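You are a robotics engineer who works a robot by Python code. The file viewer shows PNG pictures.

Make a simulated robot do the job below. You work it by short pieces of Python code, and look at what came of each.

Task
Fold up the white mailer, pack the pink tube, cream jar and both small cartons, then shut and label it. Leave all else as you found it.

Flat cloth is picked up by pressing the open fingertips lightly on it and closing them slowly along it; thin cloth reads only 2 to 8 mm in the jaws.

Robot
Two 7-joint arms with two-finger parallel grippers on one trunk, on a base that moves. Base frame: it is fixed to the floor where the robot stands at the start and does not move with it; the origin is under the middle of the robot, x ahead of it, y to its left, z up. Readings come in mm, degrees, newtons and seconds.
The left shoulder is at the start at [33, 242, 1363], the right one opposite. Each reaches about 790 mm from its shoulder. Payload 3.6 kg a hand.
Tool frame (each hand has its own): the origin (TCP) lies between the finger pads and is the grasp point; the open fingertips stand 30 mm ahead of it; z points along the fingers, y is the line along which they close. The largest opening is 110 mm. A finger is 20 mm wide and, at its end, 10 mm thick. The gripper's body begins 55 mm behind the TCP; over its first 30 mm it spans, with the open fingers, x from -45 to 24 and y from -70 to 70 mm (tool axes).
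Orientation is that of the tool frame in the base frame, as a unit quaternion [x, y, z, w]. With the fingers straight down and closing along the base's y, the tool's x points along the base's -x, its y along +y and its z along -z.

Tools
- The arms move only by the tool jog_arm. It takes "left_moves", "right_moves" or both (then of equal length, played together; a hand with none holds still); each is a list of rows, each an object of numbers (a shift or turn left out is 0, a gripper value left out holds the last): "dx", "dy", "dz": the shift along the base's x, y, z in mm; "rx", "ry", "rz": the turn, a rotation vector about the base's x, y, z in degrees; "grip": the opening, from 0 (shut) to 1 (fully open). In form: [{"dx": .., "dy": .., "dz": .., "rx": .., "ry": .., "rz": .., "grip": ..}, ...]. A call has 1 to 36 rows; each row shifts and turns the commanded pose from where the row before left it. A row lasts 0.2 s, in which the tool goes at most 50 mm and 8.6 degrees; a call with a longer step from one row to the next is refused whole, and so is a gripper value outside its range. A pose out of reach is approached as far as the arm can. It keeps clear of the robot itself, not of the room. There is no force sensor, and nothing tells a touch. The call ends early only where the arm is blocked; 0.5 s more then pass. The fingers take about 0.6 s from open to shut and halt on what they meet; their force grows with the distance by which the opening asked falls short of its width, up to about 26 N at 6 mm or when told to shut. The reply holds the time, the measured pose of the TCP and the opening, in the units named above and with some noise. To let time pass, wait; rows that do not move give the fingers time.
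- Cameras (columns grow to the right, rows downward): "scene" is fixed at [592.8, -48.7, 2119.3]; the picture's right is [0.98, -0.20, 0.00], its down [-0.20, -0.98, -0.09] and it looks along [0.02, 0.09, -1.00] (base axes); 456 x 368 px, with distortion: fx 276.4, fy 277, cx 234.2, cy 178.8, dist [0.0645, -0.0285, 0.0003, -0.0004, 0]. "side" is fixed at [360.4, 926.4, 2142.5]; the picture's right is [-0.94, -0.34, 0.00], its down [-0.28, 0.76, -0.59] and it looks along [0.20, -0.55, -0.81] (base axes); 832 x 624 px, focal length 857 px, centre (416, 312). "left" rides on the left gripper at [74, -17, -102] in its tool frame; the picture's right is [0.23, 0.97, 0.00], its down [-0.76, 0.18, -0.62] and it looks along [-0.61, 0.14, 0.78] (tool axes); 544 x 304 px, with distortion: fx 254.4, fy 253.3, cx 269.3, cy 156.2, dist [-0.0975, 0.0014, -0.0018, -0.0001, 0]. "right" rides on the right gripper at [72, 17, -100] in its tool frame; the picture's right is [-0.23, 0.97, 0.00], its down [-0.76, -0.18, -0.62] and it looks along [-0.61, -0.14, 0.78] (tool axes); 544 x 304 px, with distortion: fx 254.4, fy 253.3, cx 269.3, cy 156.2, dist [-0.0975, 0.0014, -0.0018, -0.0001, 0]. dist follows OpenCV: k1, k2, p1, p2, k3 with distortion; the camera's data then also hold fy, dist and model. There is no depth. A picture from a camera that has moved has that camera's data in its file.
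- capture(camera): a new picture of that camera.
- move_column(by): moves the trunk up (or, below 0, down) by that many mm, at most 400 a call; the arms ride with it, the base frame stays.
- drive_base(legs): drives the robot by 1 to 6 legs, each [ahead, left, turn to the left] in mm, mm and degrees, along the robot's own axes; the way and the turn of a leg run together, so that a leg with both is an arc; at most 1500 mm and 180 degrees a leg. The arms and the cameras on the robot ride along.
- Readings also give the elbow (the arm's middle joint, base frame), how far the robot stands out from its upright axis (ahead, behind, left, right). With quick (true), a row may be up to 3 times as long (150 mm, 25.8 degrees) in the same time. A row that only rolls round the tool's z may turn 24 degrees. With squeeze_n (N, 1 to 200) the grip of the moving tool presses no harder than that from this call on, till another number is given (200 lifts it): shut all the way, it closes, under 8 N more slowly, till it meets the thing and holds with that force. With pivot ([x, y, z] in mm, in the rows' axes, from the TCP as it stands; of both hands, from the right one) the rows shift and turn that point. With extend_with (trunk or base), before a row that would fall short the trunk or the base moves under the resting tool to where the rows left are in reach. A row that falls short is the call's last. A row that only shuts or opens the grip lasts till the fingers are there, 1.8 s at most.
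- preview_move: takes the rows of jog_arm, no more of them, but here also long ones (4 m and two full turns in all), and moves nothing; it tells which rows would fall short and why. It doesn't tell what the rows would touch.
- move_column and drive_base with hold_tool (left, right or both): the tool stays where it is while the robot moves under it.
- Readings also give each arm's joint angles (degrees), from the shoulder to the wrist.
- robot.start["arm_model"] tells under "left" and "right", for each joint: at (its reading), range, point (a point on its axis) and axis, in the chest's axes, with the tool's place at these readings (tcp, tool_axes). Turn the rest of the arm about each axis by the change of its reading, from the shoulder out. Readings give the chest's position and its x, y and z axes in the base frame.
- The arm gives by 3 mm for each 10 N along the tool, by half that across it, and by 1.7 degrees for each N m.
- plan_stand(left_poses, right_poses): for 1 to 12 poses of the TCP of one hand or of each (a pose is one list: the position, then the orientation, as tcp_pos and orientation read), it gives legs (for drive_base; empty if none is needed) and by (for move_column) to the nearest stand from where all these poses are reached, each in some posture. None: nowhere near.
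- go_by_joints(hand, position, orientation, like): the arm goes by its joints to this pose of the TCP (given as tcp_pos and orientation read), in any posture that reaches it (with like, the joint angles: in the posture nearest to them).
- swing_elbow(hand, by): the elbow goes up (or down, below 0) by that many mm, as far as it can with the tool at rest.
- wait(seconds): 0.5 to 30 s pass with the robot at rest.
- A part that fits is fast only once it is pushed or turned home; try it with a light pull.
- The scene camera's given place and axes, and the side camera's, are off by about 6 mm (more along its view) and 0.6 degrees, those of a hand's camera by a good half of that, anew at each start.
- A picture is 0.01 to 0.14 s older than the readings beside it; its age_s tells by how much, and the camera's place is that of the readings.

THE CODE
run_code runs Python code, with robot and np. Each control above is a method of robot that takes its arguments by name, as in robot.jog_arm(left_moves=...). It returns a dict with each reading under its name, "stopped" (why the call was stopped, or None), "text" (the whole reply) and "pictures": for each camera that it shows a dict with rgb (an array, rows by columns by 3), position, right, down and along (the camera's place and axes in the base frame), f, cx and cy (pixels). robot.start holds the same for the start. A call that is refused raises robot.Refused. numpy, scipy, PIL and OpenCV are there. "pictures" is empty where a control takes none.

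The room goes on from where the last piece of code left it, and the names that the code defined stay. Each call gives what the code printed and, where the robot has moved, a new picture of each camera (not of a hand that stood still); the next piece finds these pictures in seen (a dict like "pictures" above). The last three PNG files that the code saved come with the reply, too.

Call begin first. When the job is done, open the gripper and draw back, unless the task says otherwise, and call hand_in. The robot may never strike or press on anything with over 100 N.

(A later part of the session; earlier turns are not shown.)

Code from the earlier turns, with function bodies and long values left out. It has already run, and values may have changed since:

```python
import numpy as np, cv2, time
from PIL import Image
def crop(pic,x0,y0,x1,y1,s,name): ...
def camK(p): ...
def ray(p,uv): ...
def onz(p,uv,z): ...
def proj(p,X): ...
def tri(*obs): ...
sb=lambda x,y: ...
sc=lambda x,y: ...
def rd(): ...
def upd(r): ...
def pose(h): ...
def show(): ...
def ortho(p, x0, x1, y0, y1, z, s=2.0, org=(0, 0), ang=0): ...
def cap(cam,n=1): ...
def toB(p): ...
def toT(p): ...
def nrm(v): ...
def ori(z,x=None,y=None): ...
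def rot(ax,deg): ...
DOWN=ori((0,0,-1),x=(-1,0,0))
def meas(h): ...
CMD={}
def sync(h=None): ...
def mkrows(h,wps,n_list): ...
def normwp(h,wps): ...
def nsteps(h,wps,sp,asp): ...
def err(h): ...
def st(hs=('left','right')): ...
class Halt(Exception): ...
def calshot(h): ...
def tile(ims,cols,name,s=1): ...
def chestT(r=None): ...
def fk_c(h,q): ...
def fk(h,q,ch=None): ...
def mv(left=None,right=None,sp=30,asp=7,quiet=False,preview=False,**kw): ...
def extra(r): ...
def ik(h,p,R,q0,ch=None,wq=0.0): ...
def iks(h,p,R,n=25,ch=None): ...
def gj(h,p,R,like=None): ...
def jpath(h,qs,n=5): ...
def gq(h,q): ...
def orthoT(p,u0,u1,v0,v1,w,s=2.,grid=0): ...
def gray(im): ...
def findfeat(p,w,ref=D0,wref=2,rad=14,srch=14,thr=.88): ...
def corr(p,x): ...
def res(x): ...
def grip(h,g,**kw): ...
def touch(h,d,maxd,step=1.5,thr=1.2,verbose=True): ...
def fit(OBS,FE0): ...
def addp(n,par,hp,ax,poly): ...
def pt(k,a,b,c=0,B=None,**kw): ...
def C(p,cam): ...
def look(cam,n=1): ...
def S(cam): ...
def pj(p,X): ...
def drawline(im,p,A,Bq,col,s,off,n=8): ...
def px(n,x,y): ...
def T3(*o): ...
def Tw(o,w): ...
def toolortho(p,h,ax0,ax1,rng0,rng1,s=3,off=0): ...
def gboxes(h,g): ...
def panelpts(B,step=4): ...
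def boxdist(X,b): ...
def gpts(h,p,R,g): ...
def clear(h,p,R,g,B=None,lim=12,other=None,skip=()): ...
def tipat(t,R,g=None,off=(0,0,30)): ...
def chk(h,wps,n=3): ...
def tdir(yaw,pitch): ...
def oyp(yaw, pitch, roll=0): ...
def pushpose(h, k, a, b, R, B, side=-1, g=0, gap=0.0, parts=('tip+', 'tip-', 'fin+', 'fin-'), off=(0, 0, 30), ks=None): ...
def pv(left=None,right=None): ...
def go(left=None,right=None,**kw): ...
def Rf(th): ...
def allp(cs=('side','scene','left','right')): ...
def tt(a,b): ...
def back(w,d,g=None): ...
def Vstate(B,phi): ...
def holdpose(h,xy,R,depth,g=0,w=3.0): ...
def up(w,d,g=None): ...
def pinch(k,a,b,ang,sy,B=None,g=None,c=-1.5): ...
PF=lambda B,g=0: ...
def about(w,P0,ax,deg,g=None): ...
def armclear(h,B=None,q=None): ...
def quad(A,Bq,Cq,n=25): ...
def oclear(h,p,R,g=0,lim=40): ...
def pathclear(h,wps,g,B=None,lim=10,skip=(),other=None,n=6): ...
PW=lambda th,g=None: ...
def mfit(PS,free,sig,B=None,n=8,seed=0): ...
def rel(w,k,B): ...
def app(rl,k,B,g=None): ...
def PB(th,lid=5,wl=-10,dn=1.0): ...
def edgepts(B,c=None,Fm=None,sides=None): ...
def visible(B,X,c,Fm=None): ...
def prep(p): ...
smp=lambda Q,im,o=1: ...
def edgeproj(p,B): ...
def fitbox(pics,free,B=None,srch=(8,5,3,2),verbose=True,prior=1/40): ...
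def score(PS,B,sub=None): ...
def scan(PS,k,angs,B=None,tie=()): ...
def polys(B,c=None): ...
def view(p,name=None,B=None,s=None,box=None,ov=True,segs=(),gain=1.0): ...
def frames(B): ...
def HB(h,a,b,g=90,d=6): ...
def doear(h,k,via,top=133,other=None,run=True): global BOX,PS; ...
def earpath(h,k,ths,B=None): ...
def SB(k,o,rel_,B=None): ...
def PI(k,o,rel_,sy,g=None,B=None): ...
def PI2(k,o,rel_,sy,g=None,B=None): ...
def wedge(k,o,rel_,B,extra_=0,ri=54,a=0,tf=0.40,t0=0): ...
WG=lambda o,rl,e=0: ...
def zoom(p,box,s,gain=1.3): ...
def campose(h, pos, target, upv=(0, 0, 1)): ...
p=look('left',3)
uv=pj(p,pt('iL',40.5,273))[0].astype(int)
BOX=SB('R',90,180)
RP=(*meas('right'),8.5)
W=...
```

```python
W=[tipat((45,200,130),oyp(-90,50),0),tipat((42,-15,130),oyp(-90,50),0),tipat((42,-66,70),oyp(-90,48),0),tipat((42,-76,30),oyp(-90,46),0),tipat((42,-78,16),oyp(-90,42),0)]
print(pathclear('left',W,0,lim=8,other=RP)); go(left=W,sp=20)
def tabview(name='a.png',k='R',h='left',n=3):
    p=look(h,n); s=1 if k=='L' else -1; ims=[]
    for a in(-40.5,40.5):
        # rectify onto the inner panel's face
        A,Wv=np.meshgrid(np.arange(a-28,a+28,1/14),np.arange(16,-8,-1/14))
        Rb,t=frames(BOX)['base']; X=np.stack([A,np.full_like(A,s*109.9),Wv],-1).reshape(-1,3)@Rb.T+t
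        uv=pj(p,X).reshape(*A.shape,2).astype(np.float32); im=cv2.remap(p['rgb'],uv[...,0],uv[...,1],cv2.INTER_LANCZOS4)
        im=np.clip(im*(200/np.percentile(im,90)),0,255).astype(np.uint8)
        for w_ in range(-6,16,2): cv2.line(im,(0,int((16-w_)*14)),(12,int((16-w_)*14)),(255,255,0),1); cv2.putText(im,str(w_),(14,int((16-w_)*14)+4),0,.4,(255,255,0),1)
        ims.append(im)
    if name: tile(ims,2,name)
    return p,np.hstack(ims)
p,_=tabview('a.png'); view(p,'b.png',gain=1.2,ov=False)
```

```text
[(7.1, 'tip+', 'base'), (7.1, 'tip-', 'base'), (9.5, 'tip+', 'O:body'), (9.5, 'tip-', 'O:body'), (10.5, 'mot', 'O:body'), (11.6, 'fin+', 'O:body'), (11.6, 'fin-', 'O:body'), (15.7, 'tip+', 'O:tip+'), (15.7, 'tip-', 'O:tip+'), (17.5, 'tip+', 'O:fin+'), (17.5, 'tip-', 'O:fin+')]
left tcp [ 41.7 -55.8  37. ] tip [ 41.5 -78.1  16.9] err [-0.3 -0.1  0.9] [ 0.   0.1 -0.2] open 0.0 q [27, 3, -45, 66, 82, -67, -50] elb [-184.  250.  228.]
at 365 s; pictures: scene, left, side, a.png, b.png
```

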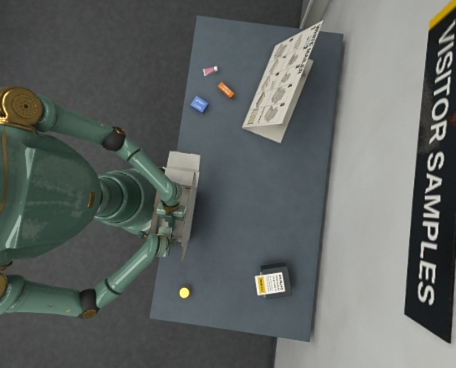

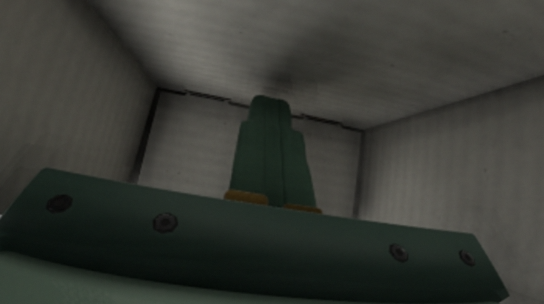

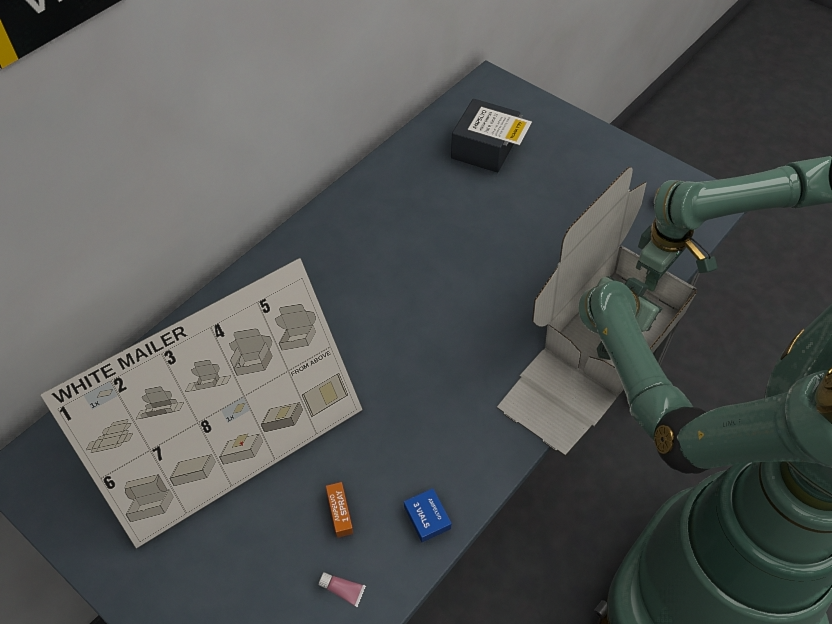

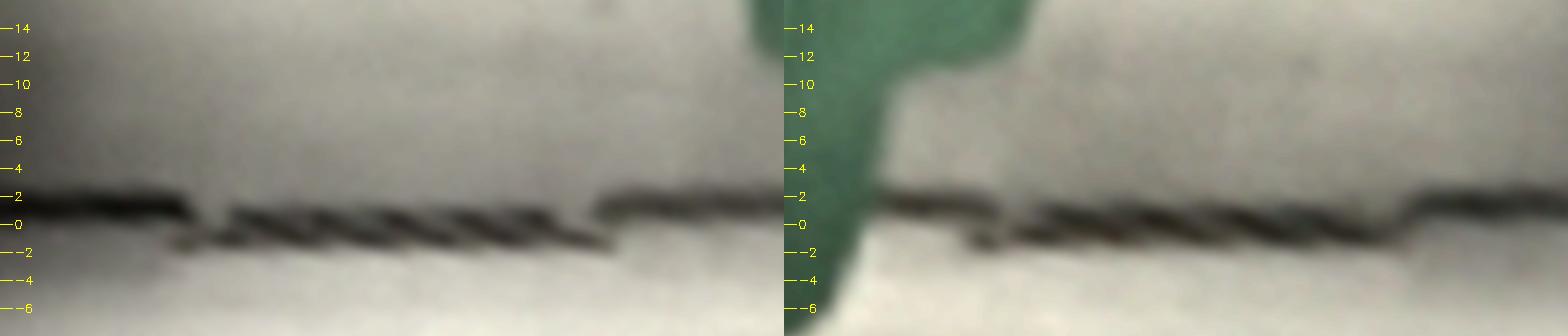

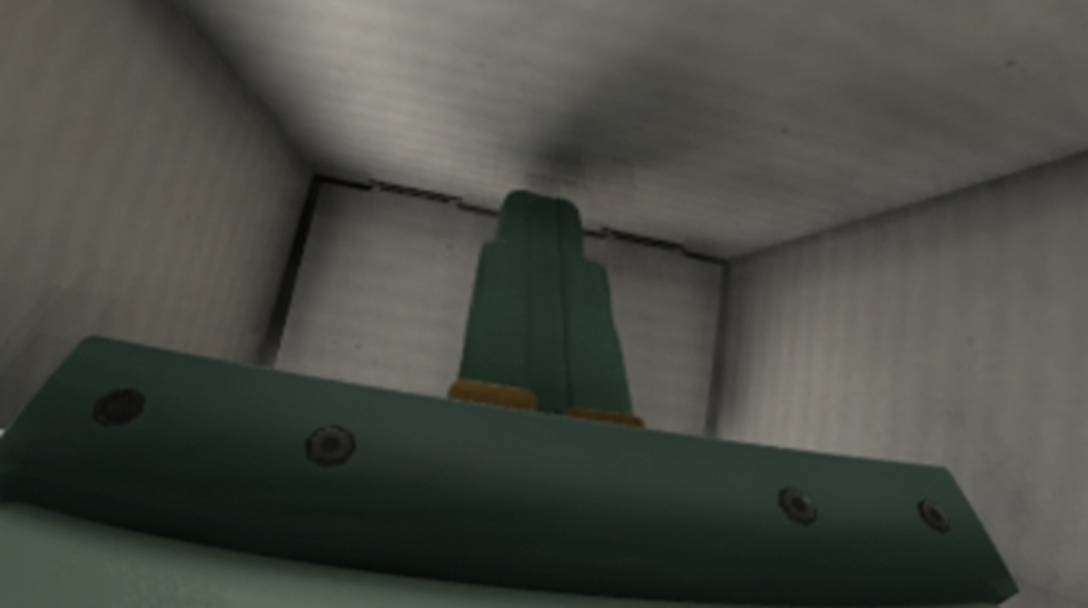

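```python
PS=allp(); BOX=fitbox(PS[:2],['u','v','yaw','B','F'],srch=(3,2)); RP=(*meas('right'),8.5)
print('wall centre by pinch',meas('right')[0], 'model',pt('base',0,-114.7))
def stoppose(h,k,vface,pitch=42,g=30,depth=0,a=0):
    s=1 if k=='L' else -1; R=oyp(s*90+BOX['yaw'],pitch); w=holdpose(h,(pt('base',a,s*100)[0],0),R,depth,g)
    G=gpts(h,*w); X=np.vstack([G['tip+'],G['tip-']]); ext=(s*X[:,1]).max()
    return (w[0]+[0,vface-s*ext,0],R,g)
vface=meas('right')[0][1]+4.6
for pitch in(38,42):
    w=stoppose('left','R',vface,pitch); print(pitch,(w[0]+w[1].apply([0,0,30])),clear('left',*w,BOX,8,other=RP))
```

```text
fit {'u': 42.5, 'v': -1.5, 'yaw': 0.0, 'B': (85.0, 36), 'F': (86.8, 39)} med 0.17
wall centre by pinch [  43.3 -114.5   55.6] model [  42.6 -116.2    3. ]
38 [  42.6 -103.7   10.9] [(2.4, 'tip+', 'base'), (2.4, 'tip-', 'base'), (3.0, 'tip+', 'TABLE'), (3.0, 'tip-', 'TABLE'), (3.2, 'tip+', 'iR'), (3.2, 'tip-', 'iR'), (4.1, 'tip+', 'O:tip+'), (4.8, 'mot', 'O:body'), (6.0, 'tip-', 'O:tip+'), (6.2, 'tip-', 'eFR'), (7.5, 'tip+', 'eBR'), (12.0, 'tip+', 'O:tip-'), (12.8, 'tip-', 'O:tip-'), (14.7, 'fin+', 'O:tip+'), (15.3, 'fin-', 'O:tip+')]
42 [  42.6 -103.2   10.4] [(0.2, 'mot', 'O:body'), (1.8, 'tip+', 'base'), (1.8, 'tip-', 'base'), (3.0, 'tip+', 'TABLE'), (3.0, 'tip+', 'iR'), (3.0, 'tip-', 'TABLE'), (3.0, 'tip-', 'iR'), (4.2, 'tip+', 'O:tip+'), (6.1, 'tip-', 'O:tip+'), (6.4, 'tip-', 'eFR'), (7.5, 'tip+', 'eBR'), (12.6, 'tip+', 'O:tip-'), (13.3, 'tip-', 'O:tip-'), (13.4, 'fin+', 'O:tip+'), (14.0, 'fin-', 'O:tip+'), (19.8, 'body', 'O:body')]
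at 365 s; pictures: none, as the robot has not moved
```

```python
import inspect
st()
print(BOX)
```

```text
left tcp [ 41.7 -55.8  37. ] tip [ 41.5 -78.1  16.9] err [-0.3 -0.1  0.9] [ 0.   0.1 -0.2] open 0.0 q [27, 3, -45, 66, 82, -67, -50] elb [-184.  250.  228.]
right tcp [  43.3 -114.5   55.6] tip [  43.6 -114.6   25.6] err [0.  1.8 3.1] [-0.3 -0.5  0.1] open 8.4 q [37, 24, -60, 90, 76, -109, 87] elb [-149. -332.  268.]
{'u': 42.536815943447586, 'v': -1.4920499867932884, 'w': 3.0, 'yaw': 0.022316016082142332, 'pitch': 0.0, 'roll': 0.0, 'F': 86.79017823906214, 'B': 85.04099174784547, 'lid': 1.9150801428449928, 'tuck': 1.102458012819188, 'eFL': 86.83656434106989, 'eBL': 85.57069354135636, 'wL': 2.2353708781565125, 'oL': 0.0, 'rL': 0.0, 'iL': 0.0, 'eFR': 90.7050707154701, 'eBR': 89.50393738190874, 'wR': 1.3180629172818727, 'oR': 90, 'rR': 90.0, 'iR': 90.0, 'hc': -1.5}
at 365 s; pictures: none, as the robot has not moved
```

```python
PS=allp()
view(PS[0],'a.png',ov=False); view(PS[2],'b.png',ov=False); view(PS[3],'c.png',ov=False)
```

```text
at 365 s; pictures: a.png, b.png, c.png
```

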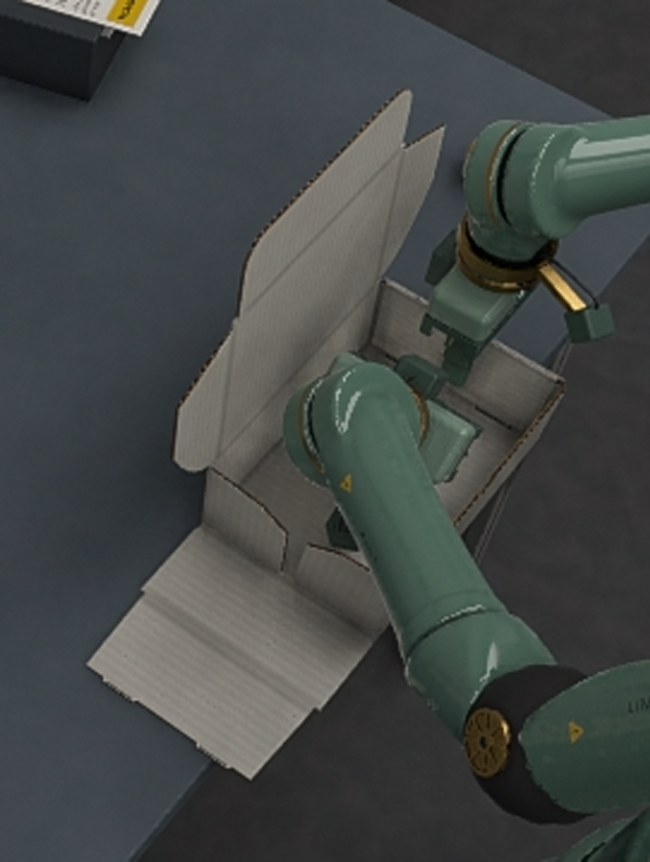

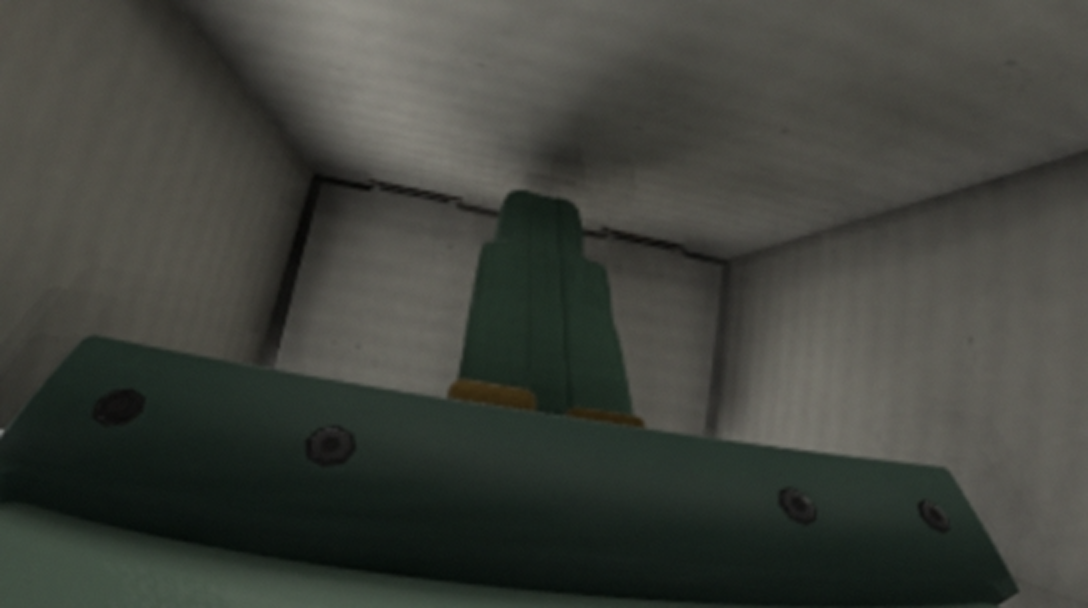

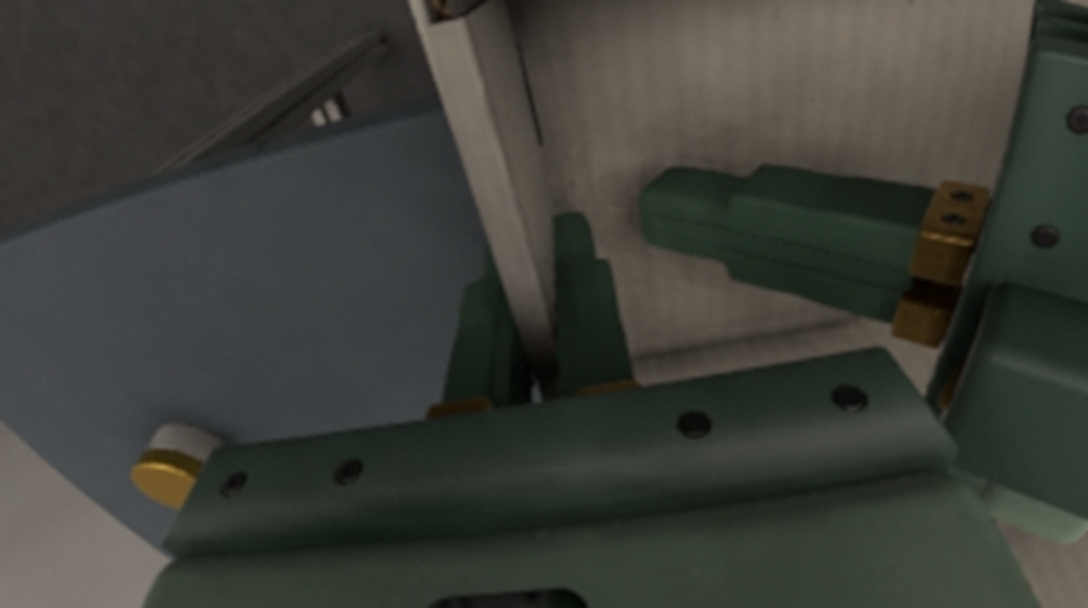

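```python
p,im=tabview('a.png')
Image.fromarray(np.clip(cv2.resize(p['rgb'][60:160,140:380][::-1,::-1],None,fx=5,fy=5,interpolation=cv2.INTER_CUBIC)*1.6,0,255).astype(np.uint8)).save('b.png')
w=stoppose('left','R',-109.9,38,30,0); print(w[0],w[0]+w[1].apply([0,0,30]))
print(clear('left',*w,dict(BOX),12,other=(*meas('right'),8.4)))
```

```text
[ 42.6 -80.1  29.3] [  42.6 -103.7   10.9]
[(2.4, 'tip+', 'base'), (2.4, 'tip-', 'base'), (3.0, 'tip+', 'TABLE'), (3.0, 'tip-', 'TABLE'), (3.2, 'tip+', 'iR'), (3.2, 'tip-', 'iR'), (4.1, 'tip+', 'O:tip+'), (4.8, 'mot', 'O:body'), (6.0, 'tip-', 'O:tip+'), (6.2, 'tip-', 'eFR'), (7.5, 'tip+', 'eBR'), (9.2, 'cam', 'base'), (9.7, 'tip+', 'oR'), (9.7, 'tip-', 'oR'), (10.6, 'cam', 'TABLE'), (12.0, 'tip+', 'O:tip-'), (12.7, 'tip-', 'O:tip-'), (14.7, 'fin+', 'O:tip+'), (15.3, 'fin-', 'O:tip+'), (21.6, 'fin+', 'O:fin+'), (21.6, 'tip+', 'O:fin+'), (21.8, 'fin-', 'O:fin+'), (21.8, 'tip-', 'O:fin+')]
at 365 s; pictures: a.png, b.png
```

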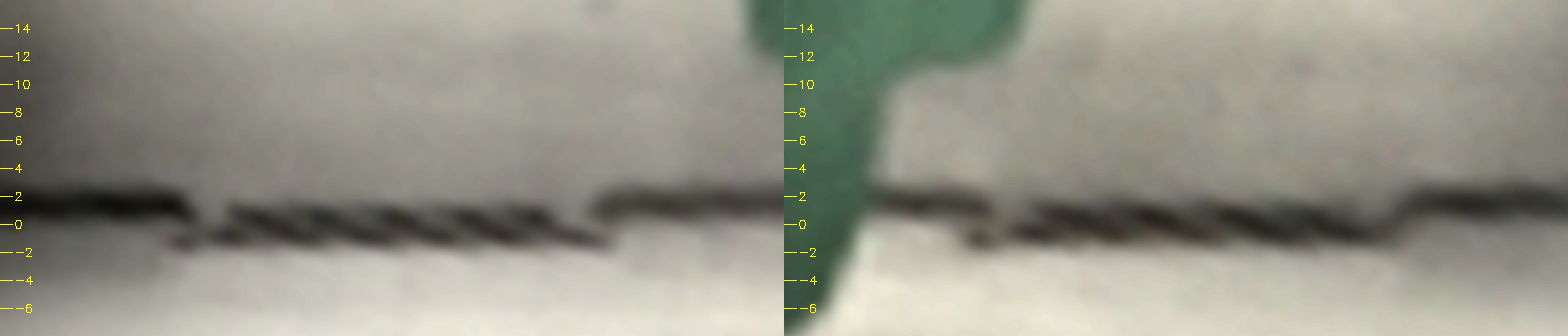

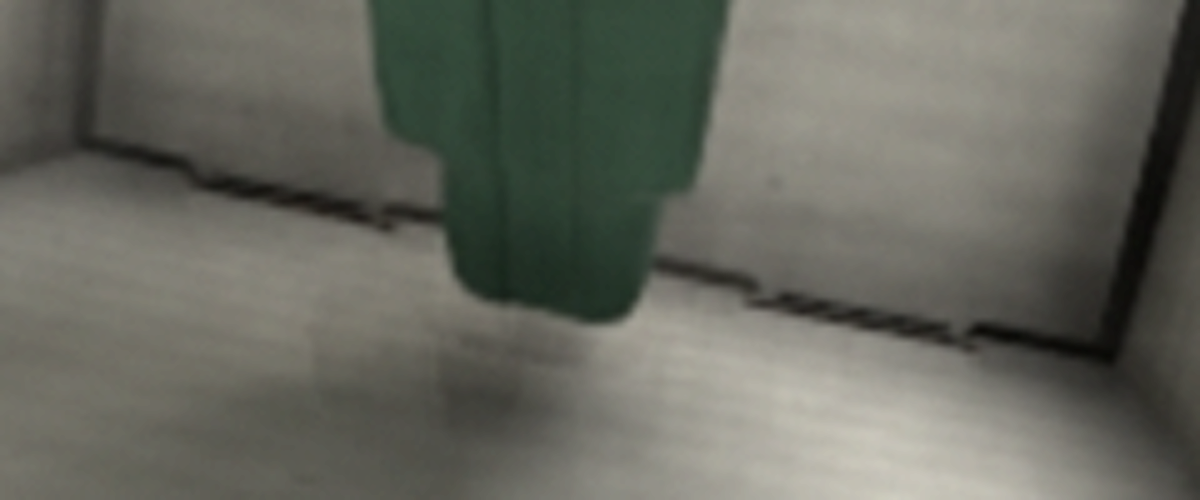

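```python
w0=stoppose('left','R',-95,38,30,-4); w1=stoppose('left','R',-107.5,38,30,-2)
print(pathclear('left',[w0,w1],30,lim=8,other=(*meas('right'),8.4)))
go(left=[w0,w1],sp=8,asp=3)
PS=allp(); view(PS[2],'a.png',ov=False,gain=1.4); view(PS[3],'b.png',ov=False); st()
```

```text
[(3.5, 'tip+', 'base'), (3.5, 'tip-', 'base'), (4.1, 'tip+', 'O:tip+'), (5.0, 'tip+', 'TABLE'), (5.0, 'tip-', 'TABLE'), (5.5, 'tip+', 'iR'), (5.5, 'tip-', 'iR'), (6.0, 'tip-', 'O:tip+'), (6.1, 'mot', 'O:body'), (13.0, 'tip+', 'O:tip-'), (13.7, 'tip-', 'O:tip-'), (17.0, 'fin+', 'O:tip+'), (17.6, 'fin-', 'O:tip+')]
left tcp [ 41.5 -79.8  31.8] tip [  41.5 -103.5   13.3] err [-1.  -2.1  0.5] [ 0.  -0.1 -0.2] open 30.2 q [27, -1, -43, 60, 85, -64, -57] elb [-184.  233.  230.]
left tcp [ 41.5 -79.8  31.8] tip [  41.5 -103.5   13.3] err [-1.  -2.1  0.5] [ 0.  -0.1 -0.2] open 30.2 q [27, -1, -43, 60, 85, -64, -57] elb [-184.  233.  230.]
right tcp [  43.3 -114.5   55.6] tip [  43.6 -114.6   25.6] err [0.  1.8 3.1] [-0.3 -0.5  0.1] open 8.4 q [37, 24, -60, 90, 76, -109, 87] elb [-149. -332.  268.]
at 366 s; pictures: scene, left, side, a.png, b.png
```

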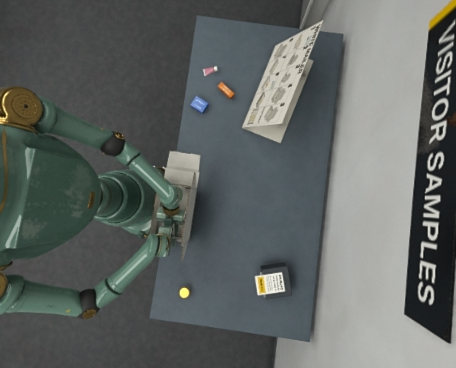

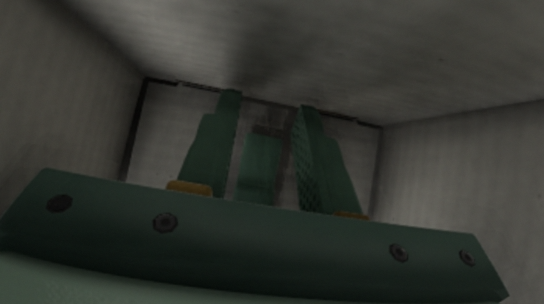

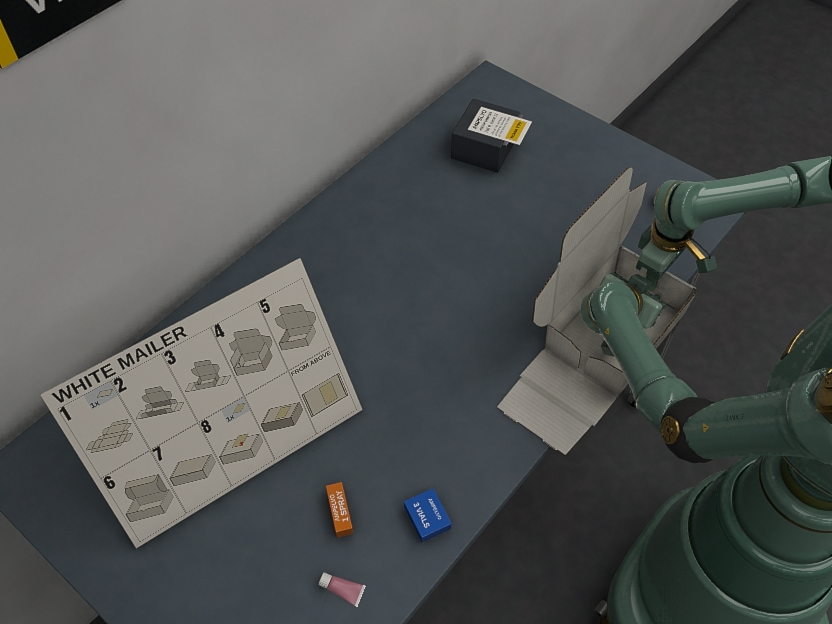

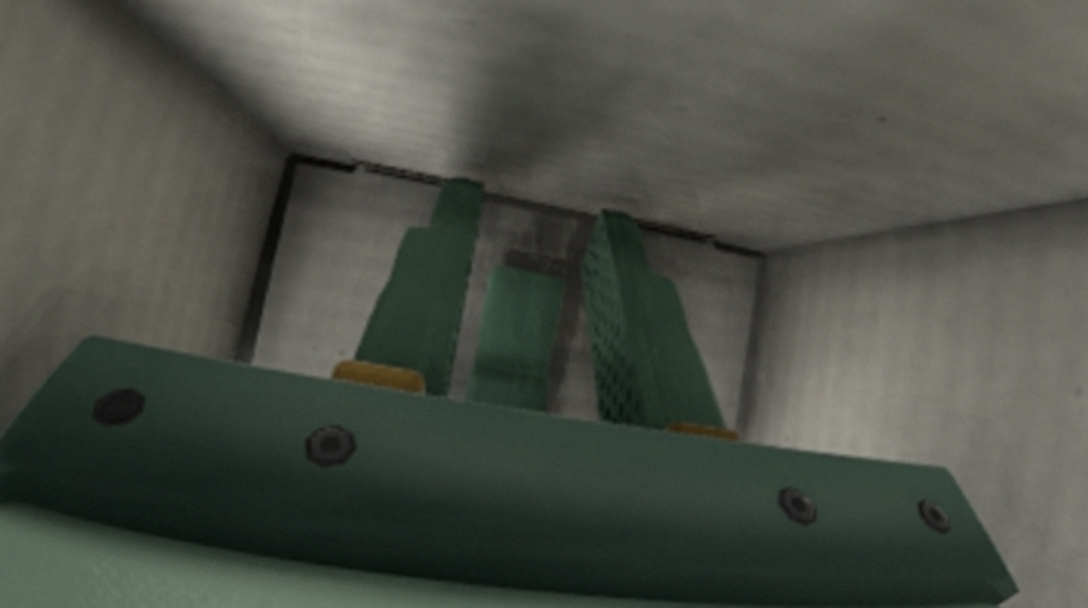

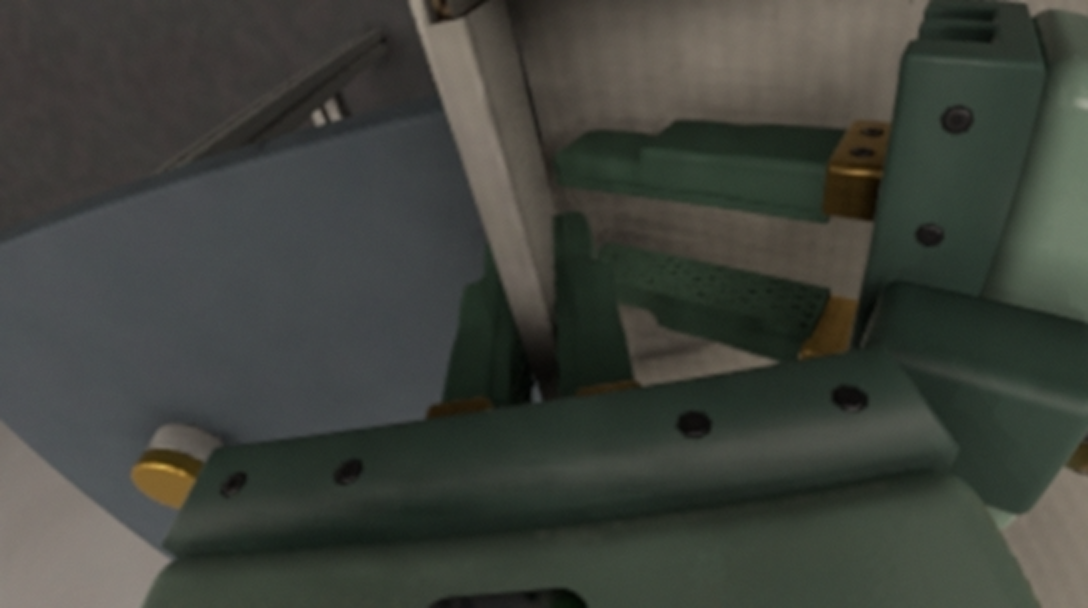

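```python
t,hit=touch('left',(0,-1,0),6,step=1.0,thr=1.2); st()
p,im=tabview('a.png')
```

```text
left touch -2.1 [(102.4, -0.1)]
left tcp [ 42.6 -78.8  30.7] tip [  42.5 -102.4   12.2] err [-0.  -0.1 -0.6] [ 0.  -0.1 -0.2] open 30.2 q [28, -1, -43, 59, 85, -64, -57] elb [-184.  233.  230.]
right tcp [  43.3 -114.5   55.6] tip [  43.6 -114.6   25.6] err [0.  1.8 3.1] [-0.3 -0.5  0.1] open 8.4 q [37, 24, -60, 90, 76, -109, 87] elb [-149. -332.  268.]
at 366 s; pictures: scene, side, a.png
```

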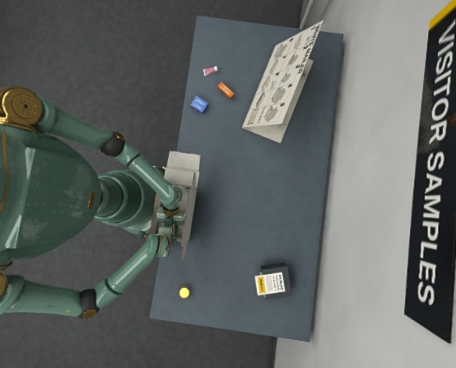

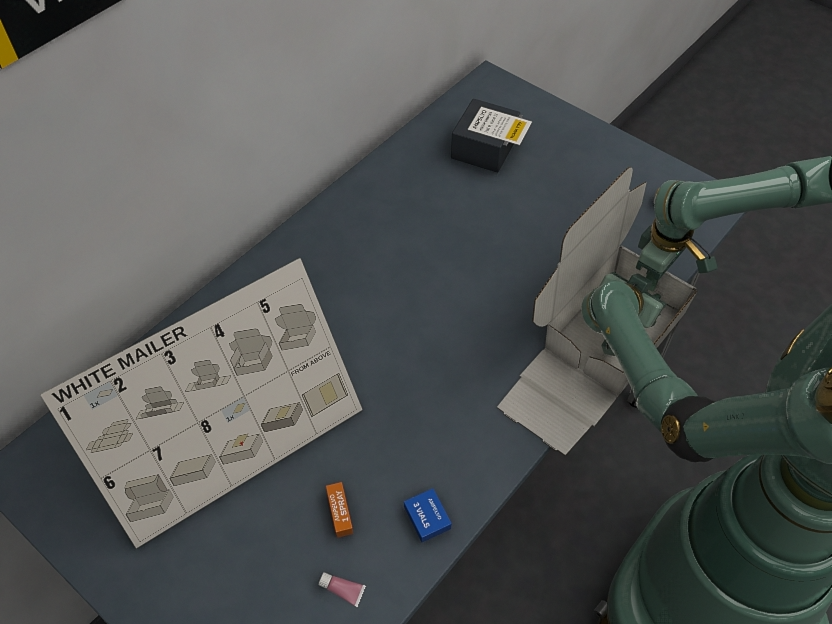

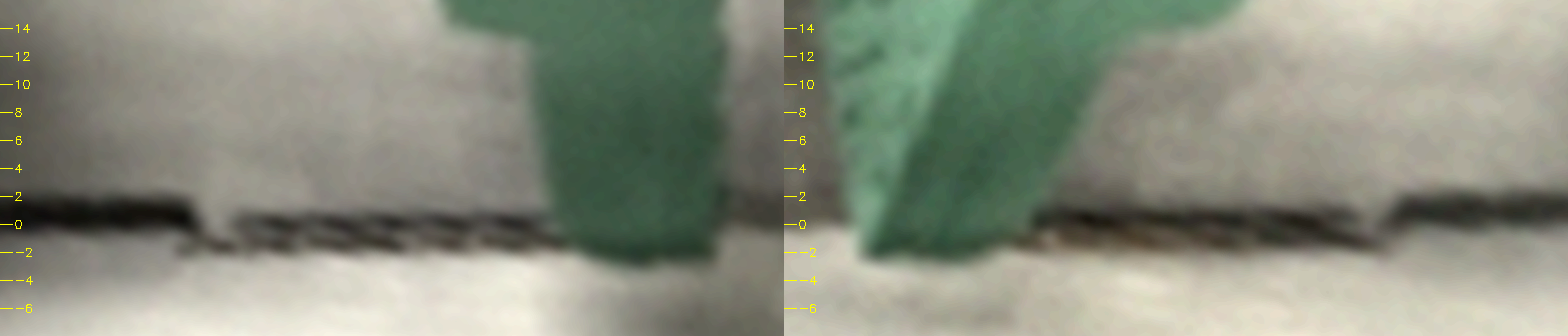

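```python
t,hit=touch('left',(0,-1,0),7,step=1.0,thr=1.3); st()
p,im=tabview('a.png'); view(look('right'),'b.png',ov=False)
```

```text
left touch -0.1 [(103.4, -0.1), (103.9, 0.5), (104.0, 1.3)]
left tcp [ 42.4 -80.4  30.5] tip [  42.3 -104.    12. ] err [-0.2  1.3 -0.8] [ 0.1 -0.1 -0.3] open 29.9 q [28, -1, -43, 59, 84, -64, -57] elb [-185.  230.  227.]
right tcp [  43.4 -114.7   55.6] tip [  43.7 -114.8   25.6] err [0.1 1.6 3.1] [-0.3 -0.5  0.1] open 8.4 q [37, 24, -60, 90, 76, -109, 87] elb [-149. -332.  268.]
at 368 s; pictures: scene, side, a.png, b.png
```

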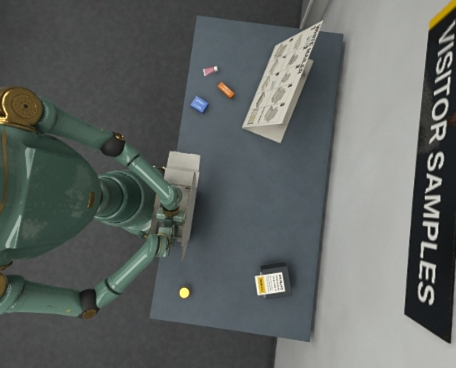

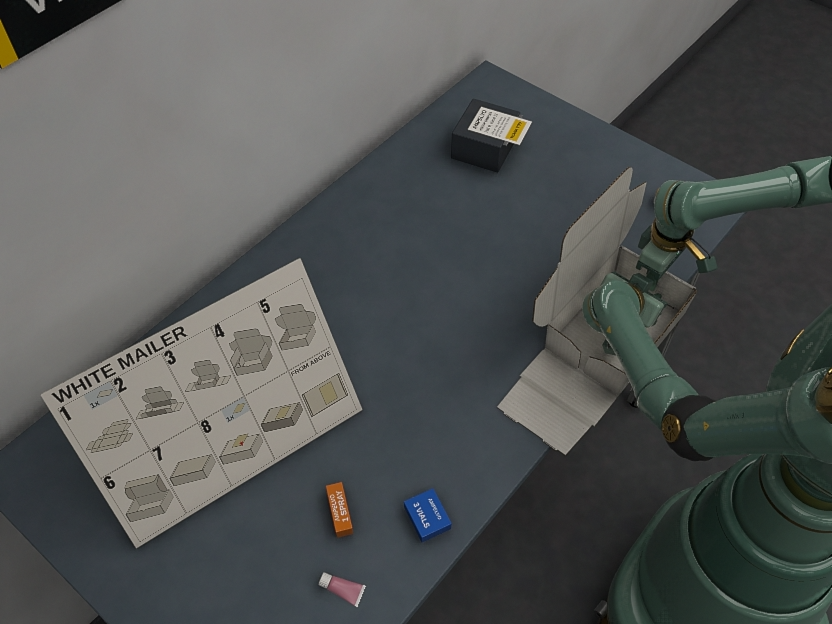

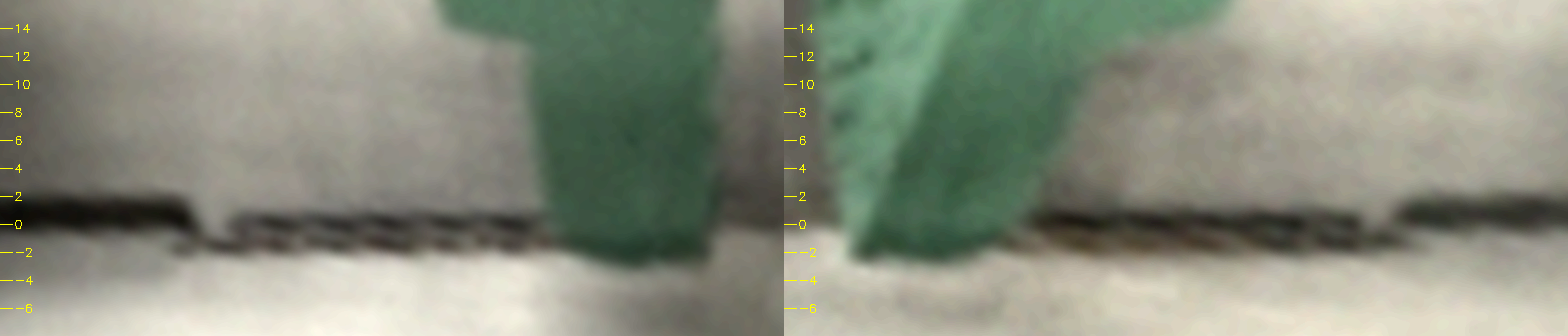

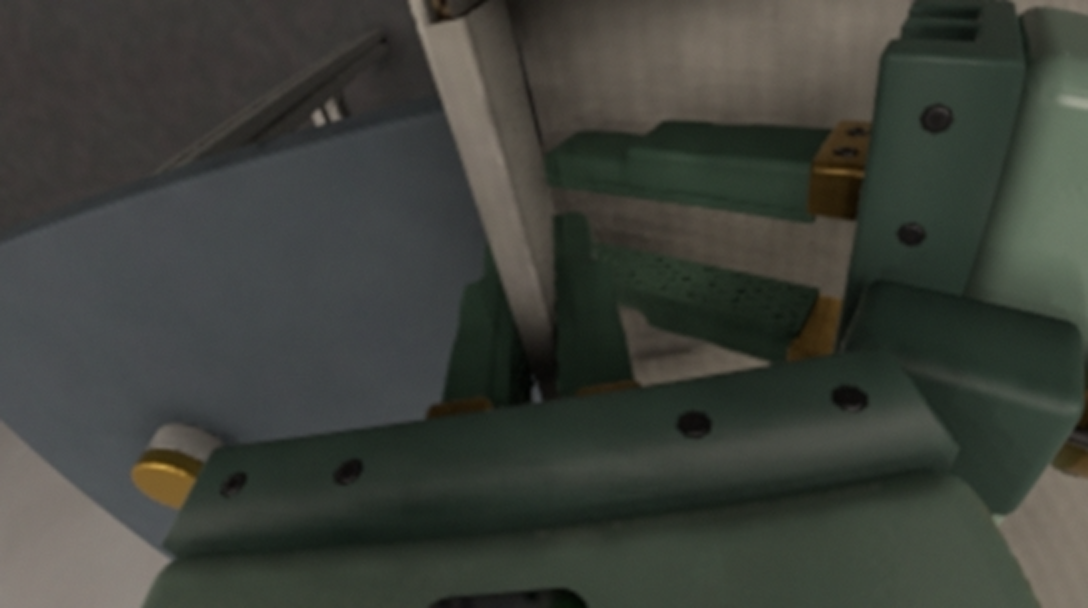

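```python
p0,R0=CMD['left']
mv(left=[(p0+[0,0.6,0],R0),(p0+[0,0.6,-5.5],R0)],sp=3); st()
def toppose(k,pitch,roll,dz=0,zc=14,vin=None,a=0,wtop=78):
    s=1 if k=='L' else -1; R=oyp(-s*90+BOX['yaw'],pitch,roll)
    P=np.array([BOX['u']+a, vin, wtop+dz]); xs=10 if roll==0 else -10
    return (P-R.apply([xs,0,zc]),R,0)
pr,Rr=meas('right')
for roll in (0,180):
    W=[(pr+[0,0,75],DOWN,20),(pr+[0,-30,95],oyp(90 if roll==0 else -90,90),0),(pr+[0,-30,80],oyp(90,60,roll),0),toppose('R',25,roll,25,vin=-111),toppose('R',25,roll,0,vin=-111)]
    print(roll); chk('right',W)
    print(pathclear('right',W,20,lim=15,other=(*meas('left'),30),skip=('iR','oR','rR','eFR','eBR')))
```

```text
left tcp [ 42.2 -80.4  29.3] tip [  42.2 -104.2   11. ] err [-0.4  0.7  3.5] [-0.3 -0.1 -0.1] open 30.1 q [28, -2, -43, 58, 85, -64, -59] elb [-181.  226.  229.]
left tcp [ 42.2 -80.4  29.3] tip [  42.2 -104.2   11. ] err [-0.4  0.7  3.5] [-0.3 -0.1 -0.1] open 30.1 q [28, -2, -43, 58, 85, -64, -59] elb [-181.  226.  229.]
right tcp [  43.3 -114.8   55.5] tip [  43.5 -115.    25.5] err [0.  1.5 3. ] [-0.3 -0.4  0.1] open 8.4 q [37, 24, -60, 89, 76, -109, 87] elb [-149. -332.  268.]
0
[  43. -115.  130.] e 0.0 [43, 27, -59, 99, 91, -123, 100] marg 41 elb [-130. -345.  295.]
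[  43. -145.  150.] e 0.0 [43, 31, -55, 104, 96, -126, 10] marg 38 elb [-137. -368.  303.]
[  43. -145.  136.] e 0.0 [26, 35, -35, 101, 97, -99, -23] marg 43 elb [-201. -392.  271.]
[  43. -119.  118.] e 0.0 [16, 27, -22, 83, 120, -88, -59] marg 44 elb [-237. -359.  235.]
[  43. -119.   93.] e 0.0 [16, 25, -21, 78, 120, -89, -64] marg 44 elb [-236. -348.  230.]
[(5.8, 'tip+', 'O:tip+'), (7.6, 'tip+', 'O:tip-'), (10.4, 'tip+', 'O:fin+'), (11.5, 'tip+', 'O:fin-'), (14.0, 'body', 'O:mot'), (23.2, 'tip-', 'O:tip+'), (23.7, 'tip-', 'O:tip-'), (26.3, 'fin+', 'O:fin+'), (26.8, 'fin+', 'O:fin-'), (26.8, 'tip+', 'O:mot'), (26.8, 'tip-', 'O:mot')]
180
[  43. -115.  130.] e 0.0 [43, 27, -59, 99, 91, -123, 100] marg 41 elb [-130. -345.  295.]
[  43. -145.  150.] e 0.039 [109, 18, -146, 103, 112, -44, 171] marg 1 elb [ -36. -308.  566.]
[  43. -145.  136.] e 0.0 [93, 43, -130, 101, 120, -32, 135] marg 17 elb [ -86. -421.  486.]
[  43. -119.  118.] e 0.0 [46, 47, -79, 83, 154, -52, 91] marg 10 elb [-165. -436.  339.]
[  43. -119.   93.] e 0.0 [44, 44, -78, 78, 156, -53, 87] marg 8 elb [-165. -424.  325.]
[(5.8, 'tip+', 'O:tip+'), (7.6, 'tip+', 'O:tip-'), (10.4, 'tip+', 'O:fin+'), (11.5, 'tip+', 'O:fin-'), (14.0, 'body', 'O:mot'), (23.2, 'tip-', 'O:tip+'), (23.7, 'tip-', 'O:tip-'), (26.3, 'fin+', 'O:fin+'), (26.8, 'fin+', 'O:fin-'), (26.8, 'tip+', 'O:mot'), (26.8, 'tip-', 'O:mot')]
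at 369 s; pictures: scene, side
```

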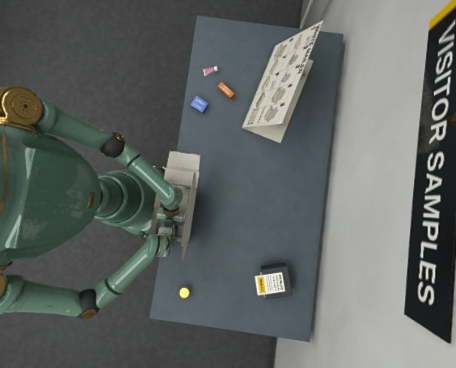

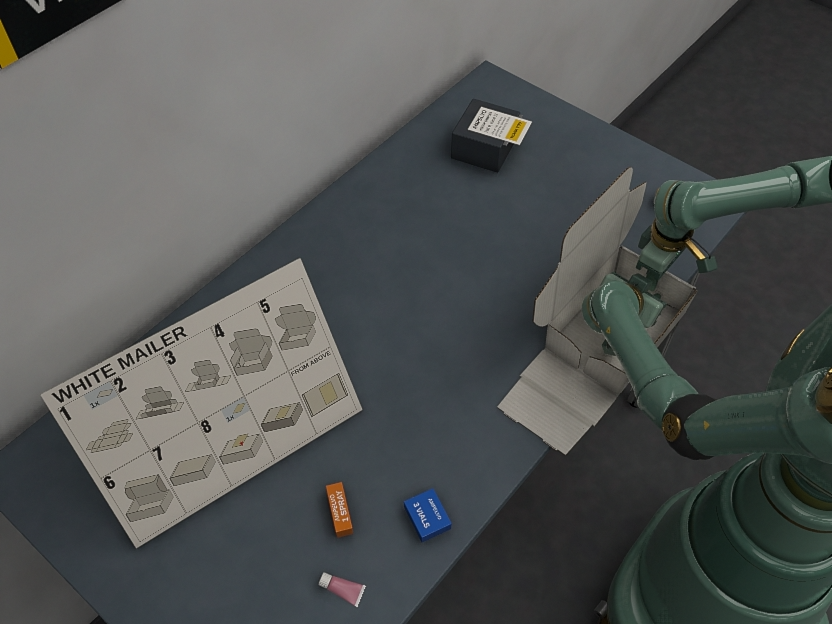

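```python
pr,Rr=meas('right')
mv(right=[(pr+[0,-0.5,0],DOWN)],sp=3)
for g in (10,14,19):
    print(grip('right',g)); 
st()
p,im=tabview('a.png'); view(look('right'),'b.png',ov=False)
```

```text
right tcp [  43.2 -114.8   56.3] tip [  43.3 -114.9   26.3] err [-0.1  0.6  0.8] [-0.3 -0.3  0.2] open 8.4 q [37, 24, -60, 90, 76, -109, 88] elb [-150. -332.  271.]
10.3
14.4
19.4
left tcp [ 43.4 -80.4  28.8] tip [  43.3 -104.2   10.5] err [0.8 0.7 3. ] [-0.3 -0.1 -0.1] open 30.1 q [28, -2, -43, 58, 85, -64, -59] elb [-182.  230.  227.]
right tcp [  41.8 -113.6   56.2] tip [  41.9 -113.6   26.2] err [-1.5  1.8  0.7] [-0.1 -0.2  0.2] open 19.4 q [37, 24, -60, 90, 76, -109, 87] elb [-152. -332.  268.]
at 372 s; pictures: scene, right, side, a.png, b.png
```

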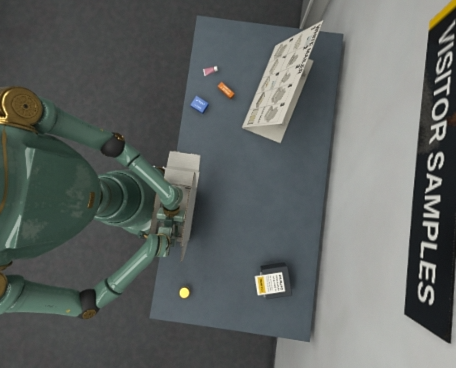

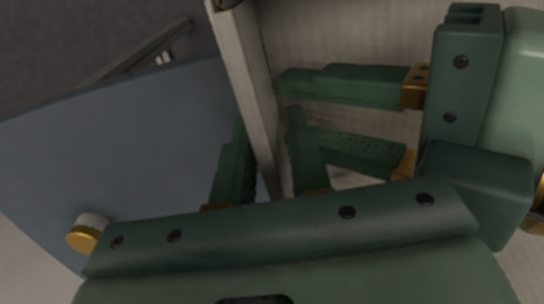

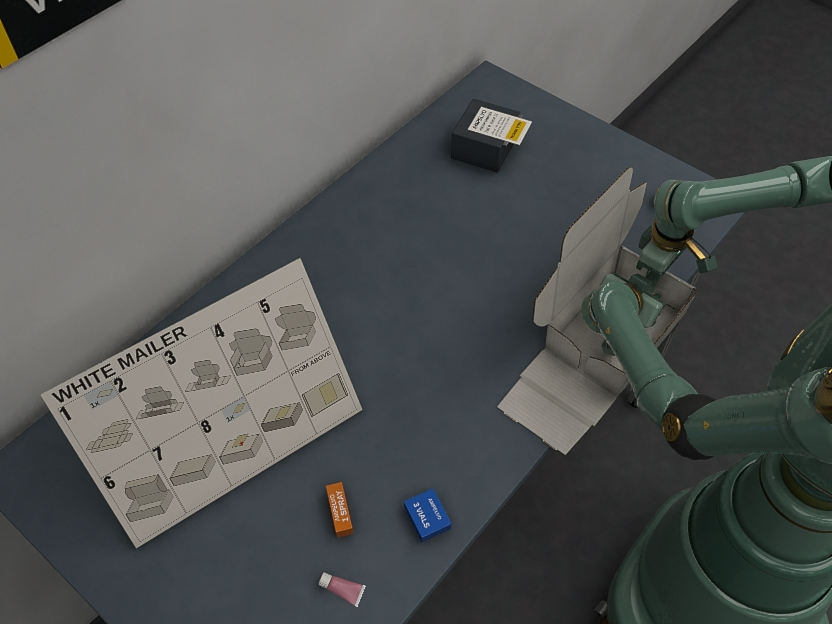

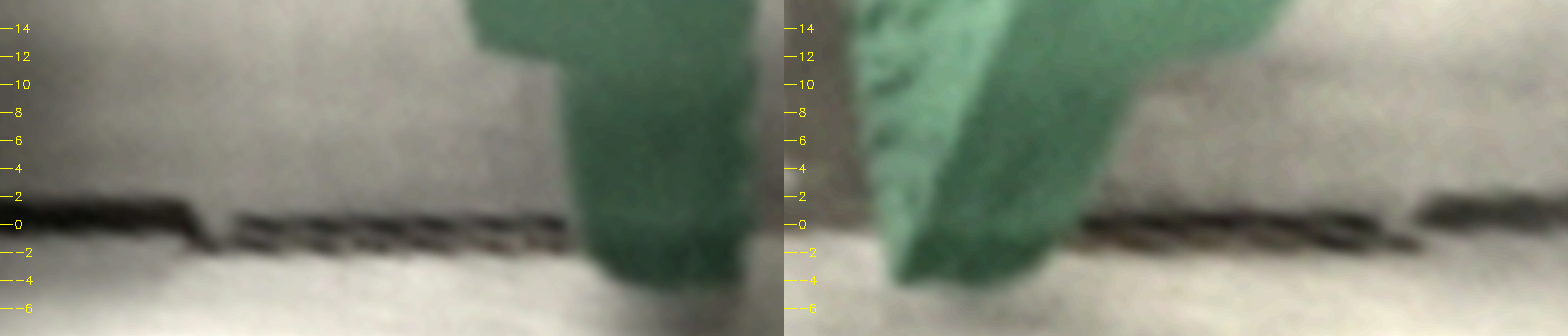

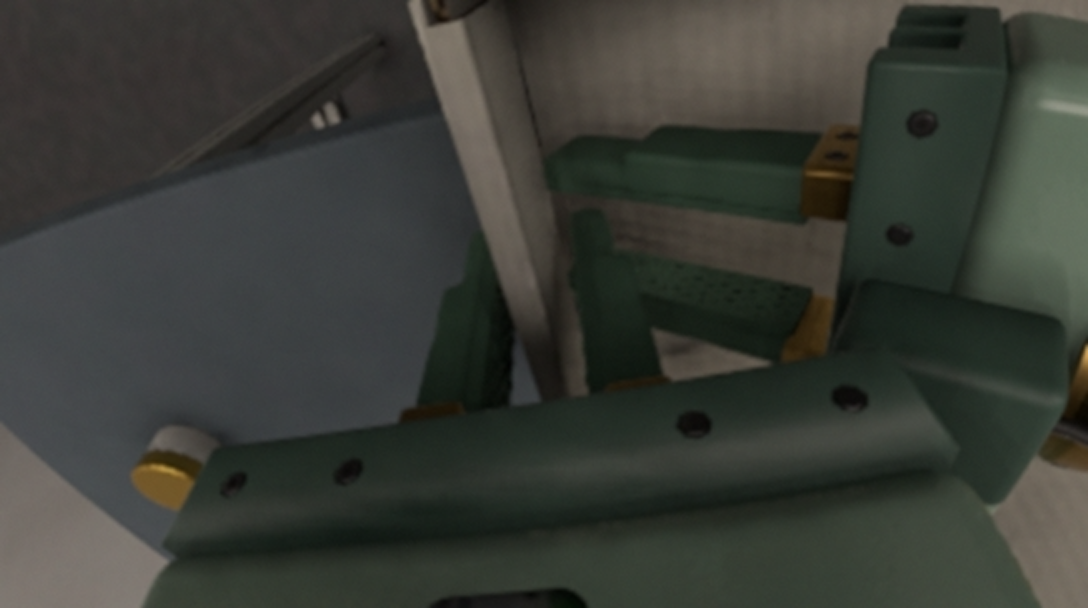

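```python
pr=CMD['right'][0]
go(right=[(pr+[0,-1,72],DOWN,19)],sp=15)
W=[(pr+[0,-30,95],oyp(90,90),0),(pr+[0,-30,80],oyp(90,60,0),0),toppose('R',25,0,25,vin=-111),toppose('R',25,0,8,vin=-111)]
print(pathclear('right',W,0,lim=15,other=(*meas('left'),30)))
go(right=W,sp=20,asp=7)
PS=allp(); view(PS[0],'a.png',ov=False); view(PS[3],'b.png',ov=True); tabview('c.png'); st()
```

```text
right tcp [  41.9 -115.5  127.9] tip [  42.  -115.5   97.9] err [-1.5  0.9  0.4] [-0.1 -0.4  0.3] open 19.4 q [42, 27, -59, 100, 90, -123, 100] elb [-134. -345.  294.]
[(9.6, 'tip+', 'iR'), (9.6, 'tip+', 'rR'), (9.6, 'tip-', 'iR'), (9.6, 'tip-', 'rR'), (12.4, 'tip+', 'oR'), (12.4, 'tip-', 'oR'), (26.8, 'tip+', 'O:mot'), (26.8, 'tip-', 'O:mot')]
right tcp [  39.8 -119.2  102.6] tip [ 39.7 -92.   90. ] err [-2.7  0.3  1.6] [ 0.2 -0.   0.2] open 0.0 q [16, 25, -20, 80, 120, -90, -62] elb [-237. -352.  230.]
left tcp [ 43.3 -80.6  28.8] tip [  43.3 -104.3   10.5] err [0.7 0.5 3. ] [-0.3 -0.1 -0.1] open 30.1 q [28, -2, -43, 58, 85, -64, -59] elb [-184.  227.  232.]
right tcp [  39.8 -119.2  102.6] tip [ 39.7 -92.   90. ] err [-2.7  0.3  1.6] [ 0.2 -0.   0.2] open 0.0 q [16, 25, -20, 80, 120, -90, -62] elb [-237. -352.  230.]
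at 378 s; pictures: scene, right, side, a.png, b.png, c.png
```

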